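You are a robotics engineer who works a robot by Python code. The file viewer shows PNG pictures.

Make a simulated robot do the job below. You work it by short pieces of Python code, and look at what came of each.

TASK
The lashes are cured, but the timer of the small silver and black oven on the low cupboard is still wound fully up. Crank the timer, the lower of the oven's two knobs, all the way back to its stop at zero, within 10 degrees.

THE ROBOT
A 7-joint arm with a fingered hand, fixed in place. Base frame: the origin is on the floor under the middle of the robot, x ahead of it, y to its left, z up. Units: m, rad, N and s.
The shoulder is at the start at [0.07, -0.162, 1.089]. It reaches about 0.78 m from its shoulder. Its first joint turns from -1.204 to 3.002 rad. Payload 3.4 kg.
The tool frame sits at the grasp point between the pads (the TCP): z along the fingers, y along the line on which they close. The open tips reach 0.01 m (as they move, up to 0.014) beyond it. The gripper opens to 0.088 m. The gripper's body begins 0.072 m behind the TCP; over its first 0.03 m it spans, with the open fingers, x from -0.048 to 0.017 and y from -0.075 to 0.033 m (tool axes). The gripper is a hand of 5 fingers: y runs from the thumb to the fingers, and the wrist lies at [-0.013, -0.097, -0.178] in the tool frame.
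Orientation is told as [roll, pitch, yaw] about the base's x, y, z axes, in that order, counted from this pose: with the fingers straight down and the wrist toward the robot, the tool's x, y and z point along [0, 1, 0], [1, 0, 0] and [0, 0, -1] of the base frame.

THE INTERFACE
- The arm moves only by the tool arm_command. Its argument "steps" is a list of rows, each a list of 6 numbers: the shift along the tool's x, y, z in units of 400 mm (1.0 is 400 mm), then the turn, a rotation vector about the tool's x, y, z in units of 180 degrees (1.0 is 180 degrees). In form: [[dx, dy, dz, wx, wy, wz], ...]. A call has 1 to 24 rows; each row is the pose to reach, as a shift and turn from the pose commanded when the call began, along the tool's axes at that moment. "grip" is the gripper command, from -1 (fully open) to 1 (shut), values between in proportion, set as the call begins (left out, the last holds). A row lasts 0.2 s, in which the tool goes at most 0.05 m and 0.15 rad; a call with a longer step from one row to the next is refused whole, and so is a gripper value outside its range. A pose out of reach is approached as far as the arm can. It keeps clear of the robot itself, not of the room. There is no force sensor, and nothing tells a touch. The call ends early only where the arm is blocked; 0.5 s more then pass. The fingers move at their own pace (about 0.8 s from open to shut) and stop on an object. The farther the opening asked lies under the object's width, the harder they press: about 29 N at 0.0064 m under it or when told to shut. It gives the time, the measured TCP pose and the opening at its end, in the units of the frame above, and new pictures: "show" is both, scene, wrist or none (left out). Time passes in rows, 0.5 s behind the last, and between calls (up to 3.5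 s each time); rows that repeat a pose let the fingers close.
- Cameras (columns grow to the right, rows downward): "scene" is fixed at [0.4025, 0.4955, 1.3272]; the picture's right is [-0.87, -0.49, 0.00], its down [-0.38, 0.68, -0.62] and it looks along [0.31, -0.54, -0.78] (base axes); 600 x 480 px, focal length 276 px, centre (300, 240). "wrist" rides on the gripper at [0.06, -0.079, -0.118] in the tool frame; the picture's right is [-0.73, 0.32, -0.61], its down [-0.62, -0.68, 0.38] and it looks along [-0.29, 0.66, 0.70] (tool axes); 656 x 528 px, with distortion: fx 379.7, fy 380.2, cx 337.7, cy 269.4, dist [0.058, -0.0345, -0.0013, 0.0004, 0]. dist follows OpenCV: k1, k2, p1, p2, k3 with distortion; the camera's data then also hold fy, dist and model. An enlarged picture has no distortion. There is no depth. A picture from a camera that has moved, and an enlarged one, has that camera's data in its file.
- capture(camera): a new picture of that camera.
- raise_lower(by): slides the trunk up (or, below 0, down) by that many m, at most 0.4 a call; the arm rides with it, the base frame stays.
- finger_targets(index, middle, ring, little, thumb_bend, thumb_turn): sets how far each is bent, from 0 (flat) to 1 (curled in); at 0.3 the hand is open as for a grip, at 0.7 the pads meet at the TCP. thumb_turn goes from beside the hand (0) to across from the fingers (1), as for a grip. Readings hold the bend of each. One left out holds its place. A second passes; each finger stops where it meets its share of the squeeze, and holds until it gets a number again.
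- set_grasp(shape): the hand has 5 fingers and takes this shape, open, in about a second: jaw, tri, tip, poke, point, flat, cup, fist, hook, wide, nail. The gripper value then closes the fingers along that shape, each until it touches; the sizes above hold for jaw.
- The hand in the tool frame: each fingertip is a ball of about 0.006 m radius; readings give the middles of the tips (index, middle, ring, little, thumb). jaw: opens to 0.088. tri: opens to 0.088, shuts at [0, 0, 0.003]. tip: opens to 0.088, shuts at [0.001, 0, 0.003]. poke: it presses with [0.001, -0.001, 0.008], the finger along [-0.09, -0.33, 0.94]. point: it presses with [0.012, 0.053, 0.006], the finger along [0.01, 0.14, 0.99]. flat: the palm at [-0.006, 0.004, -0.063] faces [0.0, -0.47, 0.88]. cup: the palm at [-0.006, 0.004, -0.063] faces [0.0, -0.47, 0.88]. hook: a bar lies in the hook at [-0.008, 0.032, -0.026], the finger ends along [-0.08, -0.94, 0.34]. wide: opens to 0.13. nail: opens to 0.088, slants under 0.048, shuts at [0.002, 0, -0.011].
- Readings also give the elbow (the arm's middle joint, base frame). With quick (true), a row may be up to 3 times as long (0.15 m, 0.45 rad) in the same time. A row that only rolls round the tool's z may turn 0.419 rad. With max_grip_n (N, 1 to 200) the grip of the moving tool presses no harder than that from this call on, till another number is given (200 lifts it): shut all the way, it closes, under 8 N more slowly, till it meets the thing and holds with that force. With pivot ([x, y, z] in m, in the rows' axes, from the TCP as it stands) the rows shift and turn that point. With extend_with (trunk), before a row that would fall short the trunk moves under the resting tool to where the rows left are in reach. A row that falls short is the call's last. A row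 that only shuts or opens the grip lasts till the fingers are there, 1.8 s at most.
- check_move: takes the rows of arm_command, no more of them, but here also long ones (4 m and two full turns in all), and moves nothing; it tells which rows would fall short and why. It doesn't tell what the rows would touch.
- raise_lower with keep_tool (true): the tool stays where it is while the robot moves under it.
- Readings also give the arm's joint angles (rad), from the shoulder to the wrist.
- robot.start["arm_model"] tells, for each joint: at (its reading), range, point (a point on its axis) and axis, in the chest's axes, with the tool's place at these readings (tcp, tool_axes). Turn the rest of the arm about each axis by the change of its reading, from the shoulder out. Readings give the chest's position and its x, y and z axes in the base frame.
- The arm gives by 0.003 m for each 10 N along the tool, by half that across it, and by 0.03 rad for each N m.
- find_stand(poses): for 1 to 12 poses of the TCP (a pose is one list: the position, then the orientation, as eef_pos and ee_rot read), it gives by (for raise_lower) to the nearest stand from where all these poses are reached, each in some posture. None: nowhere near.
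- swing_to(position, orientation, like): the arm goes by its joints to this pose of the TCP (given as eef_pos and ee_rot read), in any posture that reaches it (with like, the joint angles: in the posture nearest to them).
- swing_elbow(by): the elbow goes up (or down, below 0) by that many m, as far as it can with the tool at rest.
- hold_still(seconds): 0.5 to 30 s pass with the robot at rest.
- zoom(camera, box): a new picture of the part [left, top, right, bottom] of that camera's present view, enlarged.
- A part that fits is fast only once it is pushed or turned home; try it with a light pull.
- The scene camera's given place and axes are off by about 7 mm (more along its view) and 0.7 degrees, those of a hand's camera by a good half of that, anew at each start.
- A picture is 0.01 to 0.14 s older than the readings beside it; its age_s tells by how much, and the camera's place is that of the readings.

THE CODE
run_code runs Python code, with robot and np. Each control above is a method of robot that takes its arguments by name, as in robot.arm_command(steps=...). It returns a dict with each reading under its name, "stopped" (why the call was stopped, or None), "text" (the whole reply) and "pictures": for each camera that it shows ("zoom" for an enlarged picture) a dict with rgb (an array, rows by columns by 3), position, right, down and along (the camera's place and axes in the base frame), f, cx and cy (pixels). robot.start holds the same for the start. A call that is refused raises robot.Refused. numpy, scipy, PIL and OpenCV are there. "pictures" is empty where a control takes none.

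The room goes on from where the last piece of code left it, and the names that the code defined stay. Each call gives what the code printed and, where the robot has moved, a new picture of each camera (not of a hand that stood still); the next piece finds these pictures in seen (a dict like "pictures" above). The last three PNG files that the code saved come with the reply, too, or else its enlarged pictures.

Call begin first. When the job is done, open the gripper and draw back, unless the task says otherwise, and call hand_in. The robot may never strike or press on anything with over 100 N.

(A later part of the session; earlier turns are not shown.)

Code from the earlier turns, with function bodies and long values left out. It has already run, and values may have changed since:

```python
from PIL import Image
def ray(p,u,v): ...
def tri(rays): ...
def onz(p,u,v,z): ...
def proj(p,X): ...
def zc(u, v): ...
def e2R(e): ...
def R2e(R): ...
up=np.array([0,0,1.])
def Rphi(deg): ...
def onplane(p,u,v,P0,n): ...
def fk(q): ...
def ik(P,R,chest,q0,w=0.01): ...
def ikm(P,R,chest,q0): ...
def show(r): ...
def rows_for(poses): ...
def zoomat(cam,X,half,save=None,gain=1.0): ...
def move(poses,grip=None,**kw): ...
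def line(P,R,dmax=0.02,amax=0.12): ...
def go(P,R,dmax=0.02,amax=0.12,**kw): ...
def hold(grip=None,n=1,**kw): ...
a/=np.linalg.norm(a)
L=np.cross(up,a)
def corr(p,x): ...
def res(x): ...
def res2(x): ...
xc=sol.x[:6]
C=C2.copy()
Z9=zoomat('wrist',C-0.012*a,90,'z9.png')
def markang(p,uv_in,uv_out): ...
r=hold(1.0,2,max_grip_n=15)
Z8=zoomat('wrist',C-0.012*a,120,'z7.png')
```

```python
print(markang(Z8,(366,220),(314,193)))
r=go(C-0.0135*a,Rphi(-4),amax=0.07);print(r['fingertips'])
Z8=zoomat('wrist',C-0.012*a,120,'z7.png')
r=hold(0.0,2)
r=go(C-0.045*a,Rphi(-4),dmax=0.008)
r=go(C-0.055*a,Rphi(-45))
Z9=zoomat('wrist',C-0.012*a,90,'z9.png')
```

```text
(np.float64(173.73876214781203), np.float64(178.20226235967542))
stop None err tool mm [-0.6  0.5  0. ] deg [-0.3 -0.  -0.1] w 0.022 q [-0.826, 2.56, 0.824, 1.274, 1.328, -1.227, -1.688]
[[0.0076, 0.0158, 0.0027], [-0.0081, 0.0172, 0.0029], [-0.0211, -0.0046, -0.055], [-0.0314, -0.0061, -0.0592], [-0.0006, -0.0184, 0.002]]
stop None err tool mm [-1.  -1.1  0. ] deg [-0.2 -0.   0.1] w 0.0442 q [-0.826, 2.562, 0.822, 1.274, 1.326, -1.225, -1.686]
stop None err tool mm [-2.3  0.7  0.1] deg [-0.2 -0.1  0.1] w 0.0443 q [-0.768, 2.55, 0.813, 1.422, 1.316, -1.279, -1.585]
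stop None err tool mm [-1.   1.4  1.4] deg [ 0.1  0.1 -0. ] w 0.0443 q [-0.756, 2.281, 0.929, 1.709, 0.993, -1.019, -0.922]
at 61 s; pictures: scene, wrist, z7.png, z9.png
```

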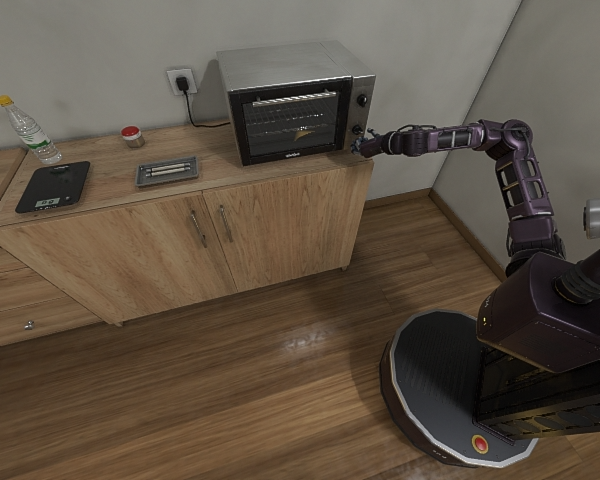

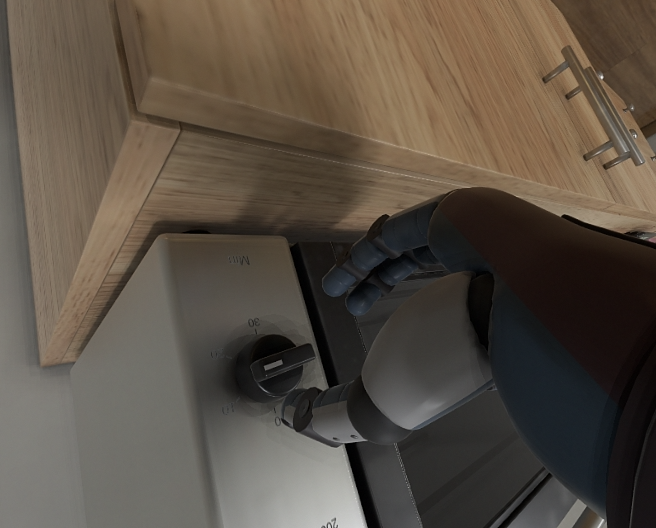

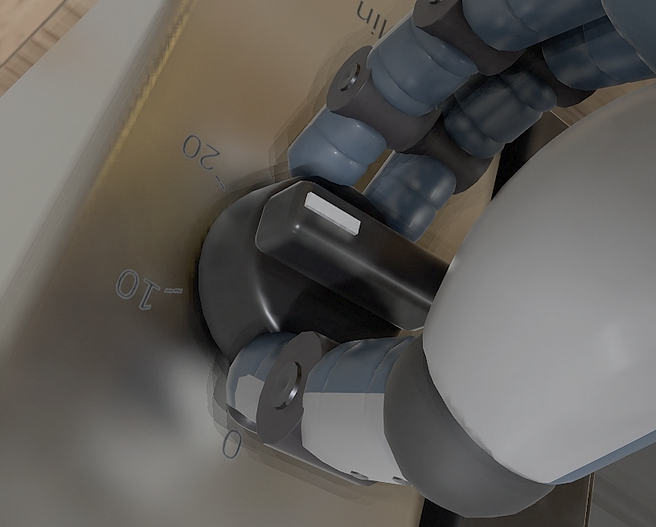

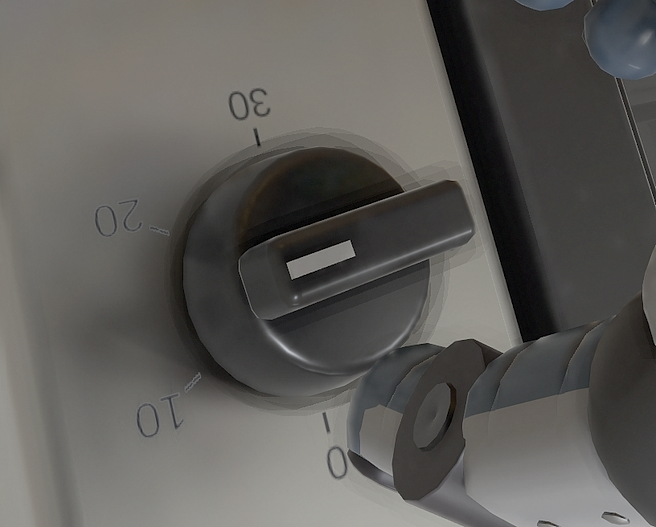

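```python
m=markang(Z9,(354,248),(289,271));print(m)
r=go(C-0.045*a,Rphi(-88))
r=go(C-0.0135*a,Rphi(-88),dmax=0.005)
r=hold(1.0,2,max_grip_n=12);print(r['fingertips'],r['bend'])
Z8=zoomat('wrist',C-0.012*a,120,'z7.png')
r=go(C-0.0135*a,Rphi(-15),amax=0.07);print(r['fingertips'])
Z10=zoomat('wrist',C-0.012*a,120,'z9.png')
```

```text
(np.float64(84.80561689549357), np.float64(86.62822499226748))
stop None err tool mm [ 0.2  1.  -0.1] deg [-0.2  0.2 -0. ] w 0.0443 q [-0.88, 2.091, 0.984, 1.85, 0.3, -0.831, 0.026]
stop None err tool mm [ 0.2 -0.2  0.2] deg [-0.2  0.2 -0.2] w 0.0443 q [-0.888, 2.117, 0.942, 1.716, 0.286, -0.709, 0.045]
stop None err tool mm [ 0.1 -0.2  0.3] deg [-0.2  0.2 -0.2] w 0.0253 q [-0.888, 2.117, 0.942, 1.714, 0.284, -0.709, 0.045]
[[0.0071, 0.0173, 0.0029], [-0.0072, 0.0172, 0.0038], [-0.0205, -0.0062, -0.0509], [-0.0299, -0.0067, -0.0561], [-0.0009, -0.0193, 0.0024]] [0.6, 0.6, 0.99, 1.0, 0.58, 1.0]
stop None err tool mm [-0.1 -0.1  0.2] deg [-0.2  0.1 -0.3] w 0.0238 q [-0.775, 2.519, 0.777, 1.342, 1.328, -1.098, -1.525]
[[0.0071, 0.0173, 0.0029], [-0.0072, 0.0172, 0.0038], [-0.0213, -0.0039, -0.0559], [-0.031, -0.0049, -0.0588], [-0.0009, -0.0193, 0.0024]]
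at 70 s; pictures: scene, wrist, z7.png, z9.png
```

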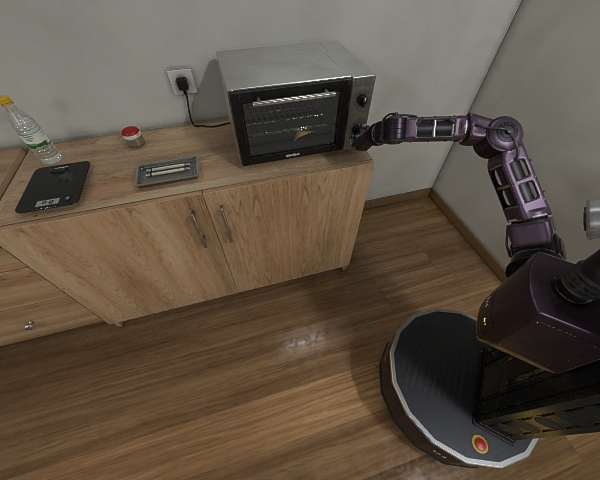

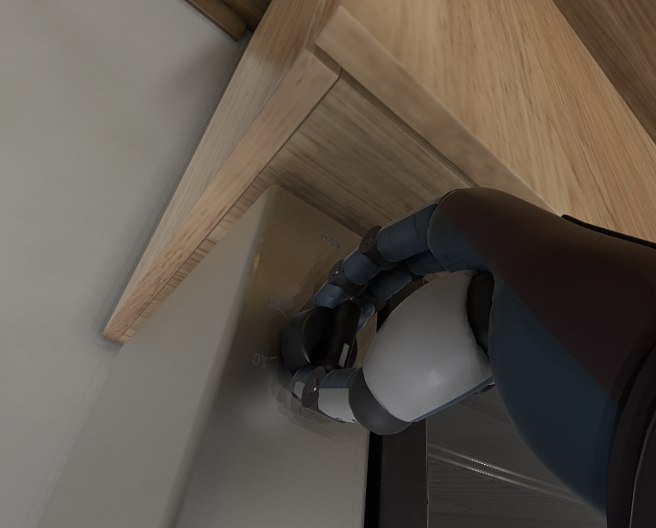

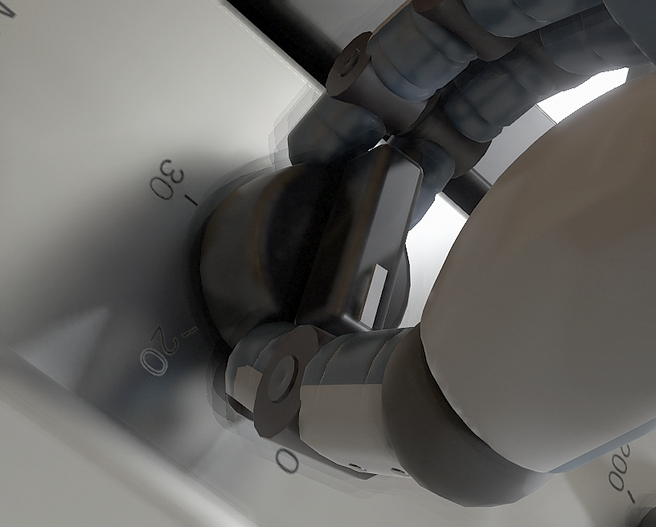

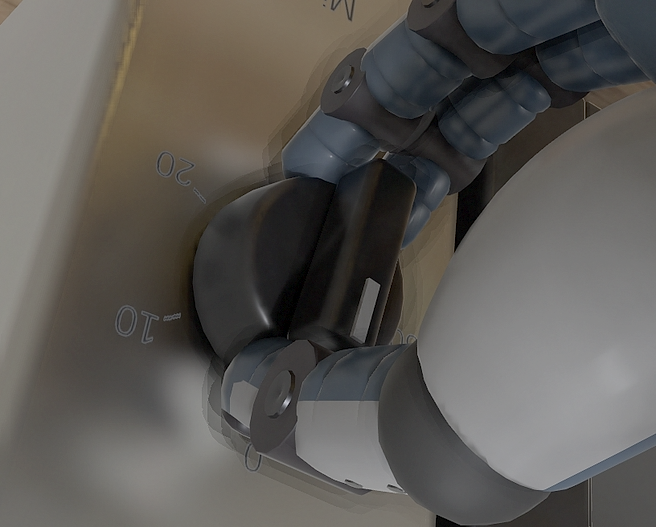

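```python
print(markang(Z10,(373,280),(357,339)))
r=go(C-0.0135*a,Rphi(-4),amax=0.035);print(r['fingertips'])
Z11=zoomat('wrist',C-0.012*a,120,'z7.png')
r=go(C-0.0135*a,Rphi(1),amax=0.03);print(r['fingertips'])
Z12=zoomat('wrist',C-0.012*a,120,'z9.png')
```

```text
(np.float64(9.156951514712766), np.float64(15.210452150663041))
stop None err tool mm [0.2 0.1 0.1] deg [-0.3 -0.   0.3] w 0.0237 q [-0.822, 2.559, 0.819, 1.276, 1.33, -1.22, -1.686]
[[0.0071, 0.0173, 0.0029], [-0.0072, 0.0172, 0.0038], [-0.0213, -0.0039, -0.0559], [-0.031, -0.0049, -0.0588], [-0.0009, -0.0193, 0.0024]]
stop None err tool mm [-0.4  0.2  0.1] deg [-0.3 -0.1  0.4] w 0.0241 q [-0.869, 2.562, 0.894, 1.243, 1.285, -1.306, -1.768]
[[0.0071, 0.0173, 0.0029], [-0.0072, 0.0172, 0.0038], [-0.0213, -0.0039, -0.0559], [-0.031, -0.0049, -0.0588], [0.0018, -0.019, 0.0029]]
at 72 s; pictures: scene, wrist, z7.png, z9.png
```

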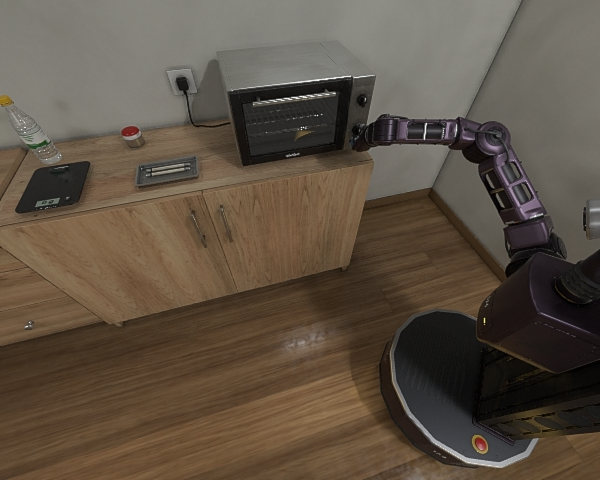

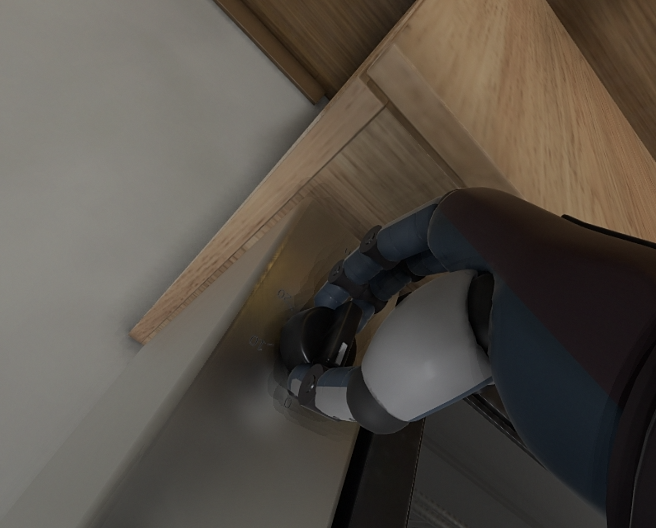

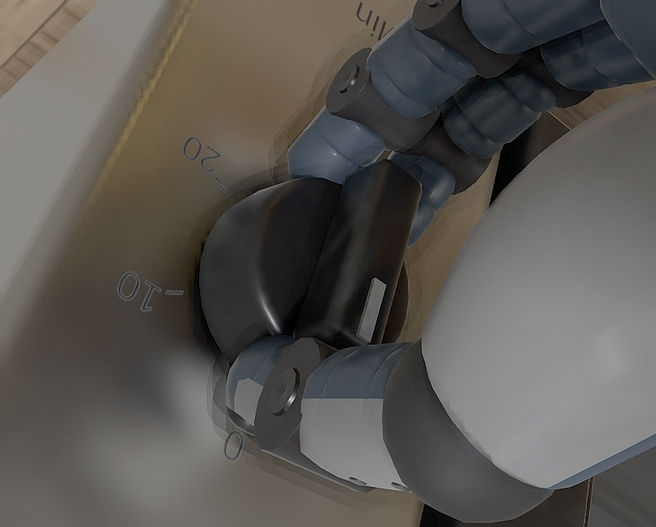

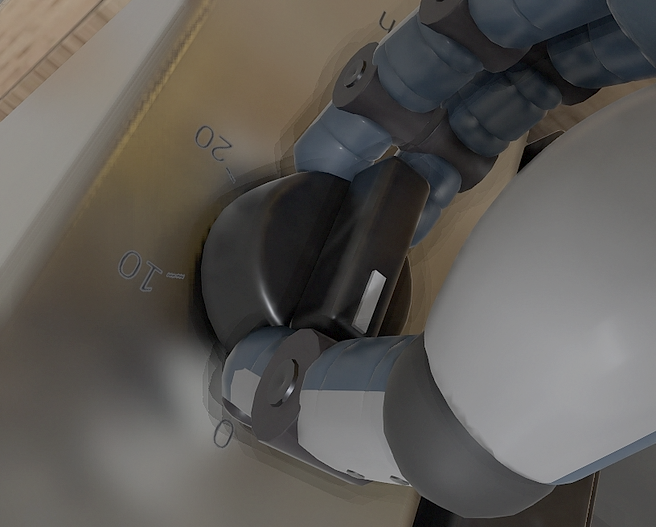

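```python
r=hold(0.0,2)
r=go(C-0.05*a,Rphi(1),dmax=0.008)
r=go(C-0.09*a,Rphi(-45))
Z13=zoomat('wrist',C-0.012*a,70,'z9.png')
Zs=robot.zoom(camera='scene',box=[320,70,400,150])['pictures']['zoom']
Image.fromarray((255*(Zs['rgb']/255.)**0.7).astype(np.uint8)).save('zs.png')
```

```text
stop None err tool mm [-1.1  0.3 -0. ] deg [-0.3 -0.2  0.1] w 0.0438 q [-0.871, 2.564, 0.892, 1.243, 1.285, -1.306, -1.768]
stop None err tool mm [-1.2  0.5  1. ] deg [-0.2 -0.2  0.2] w 0.0441 q [-0.806, 2.55, 0.885, 1.41, 1.285, -1.375, -1.656]
stop None err tool mm [-1.7  0.2  1.9] deg [-0.3 -0.1  0.1] w 0.0441 q [-0.686, 2.288, 0.899, 1.834, 0.995, -1.08, -0.834]
at 78 s; pictures: scene, wrist, z9.png, zs.png
```

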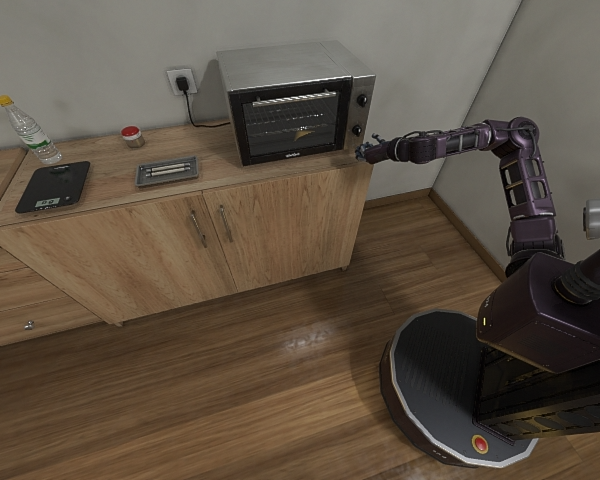

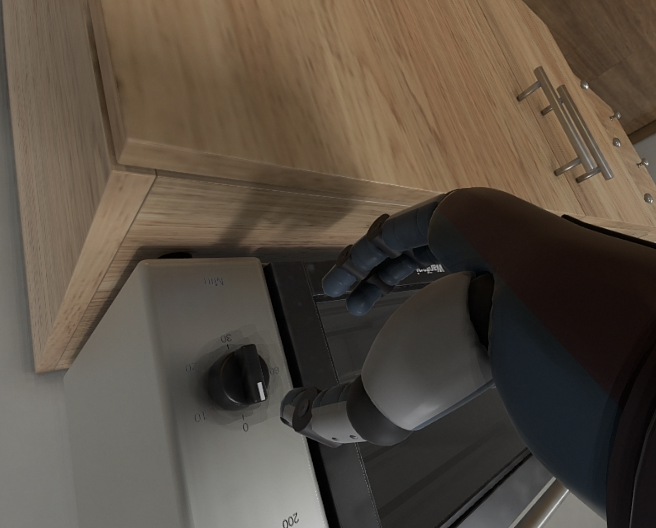

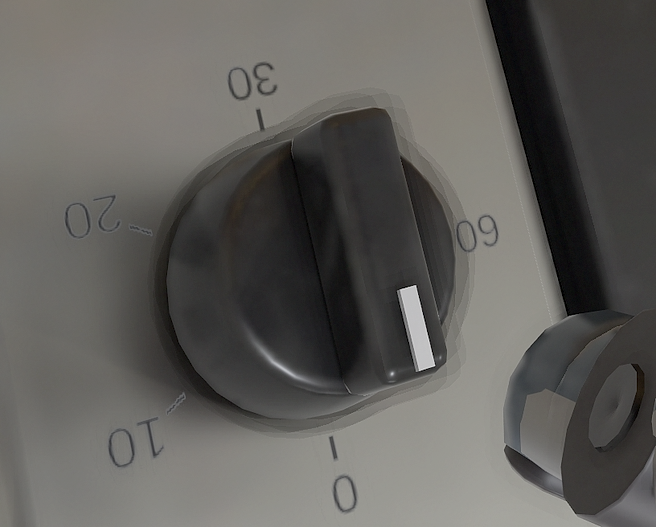

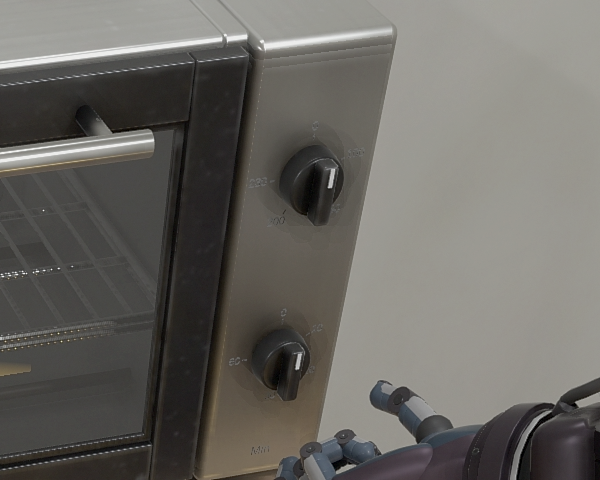

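```python
print(markang(Z13,(407,287),(426,369)))
r=go(C-0.16*a+0.03*up,Rphi(-45),grip=-1)
r=robot.hold_still(seconds=3)
Zs=robot.zoom(camera='scene',box=[320,70,400,150])['pictures']['zoom']
Image.fromarray((255*(Zs['rgb']/255.)**0.7).astype(np.uint8)).save('zs.png')
Z14=zoomat('wrist',C-0.012*a,60,'z9.png')
```

```text
(np.float64(0.1484478247187797), np.float64(357.6427516483944))
stop None err tool mm [ 0.1 -1.3 -0.9] deg [ 0.   0.1 -0. ] w 0.0809 q [-0.574, 2.34, 0.967, 2.002, 1.094, -1.264, -0.738]
at 83 s; pictures: scene, wrist, zs.png, z9.png
```

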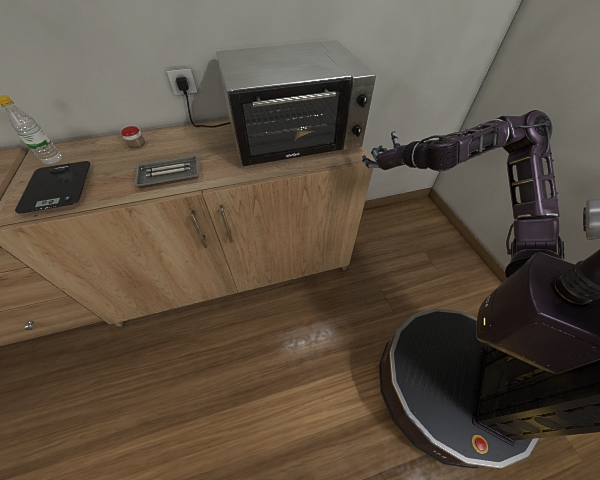

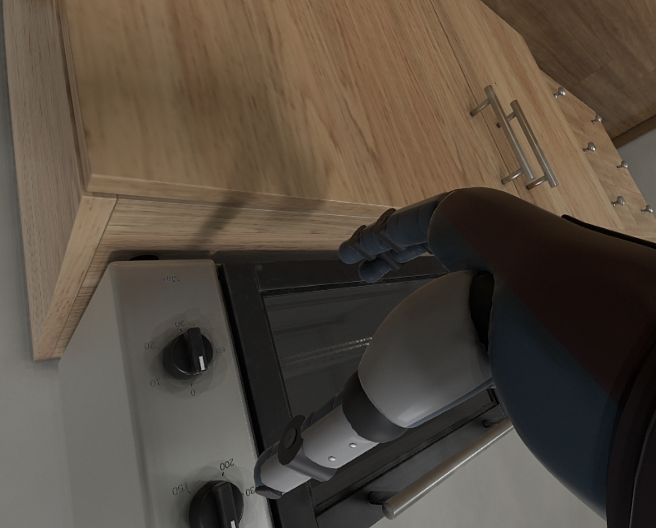

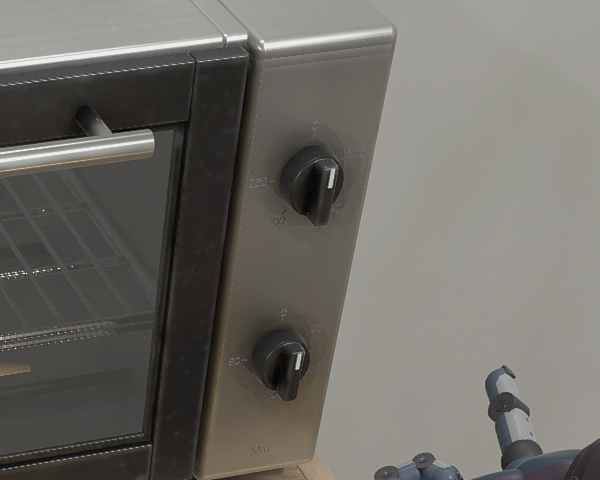

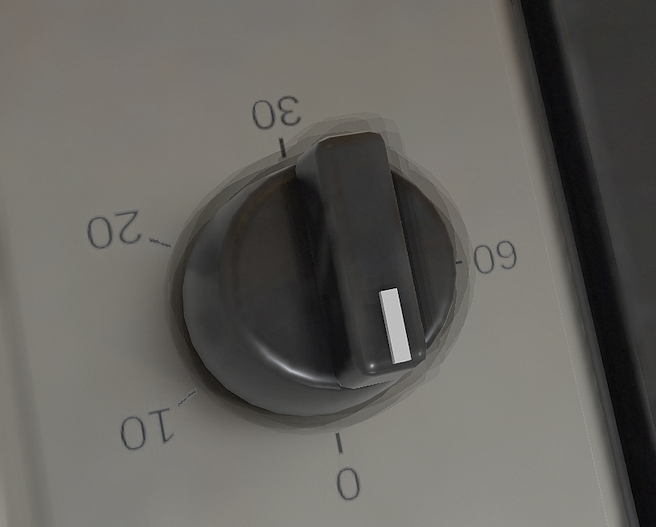

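Request:
hand_in()

```text
Handed in.
```

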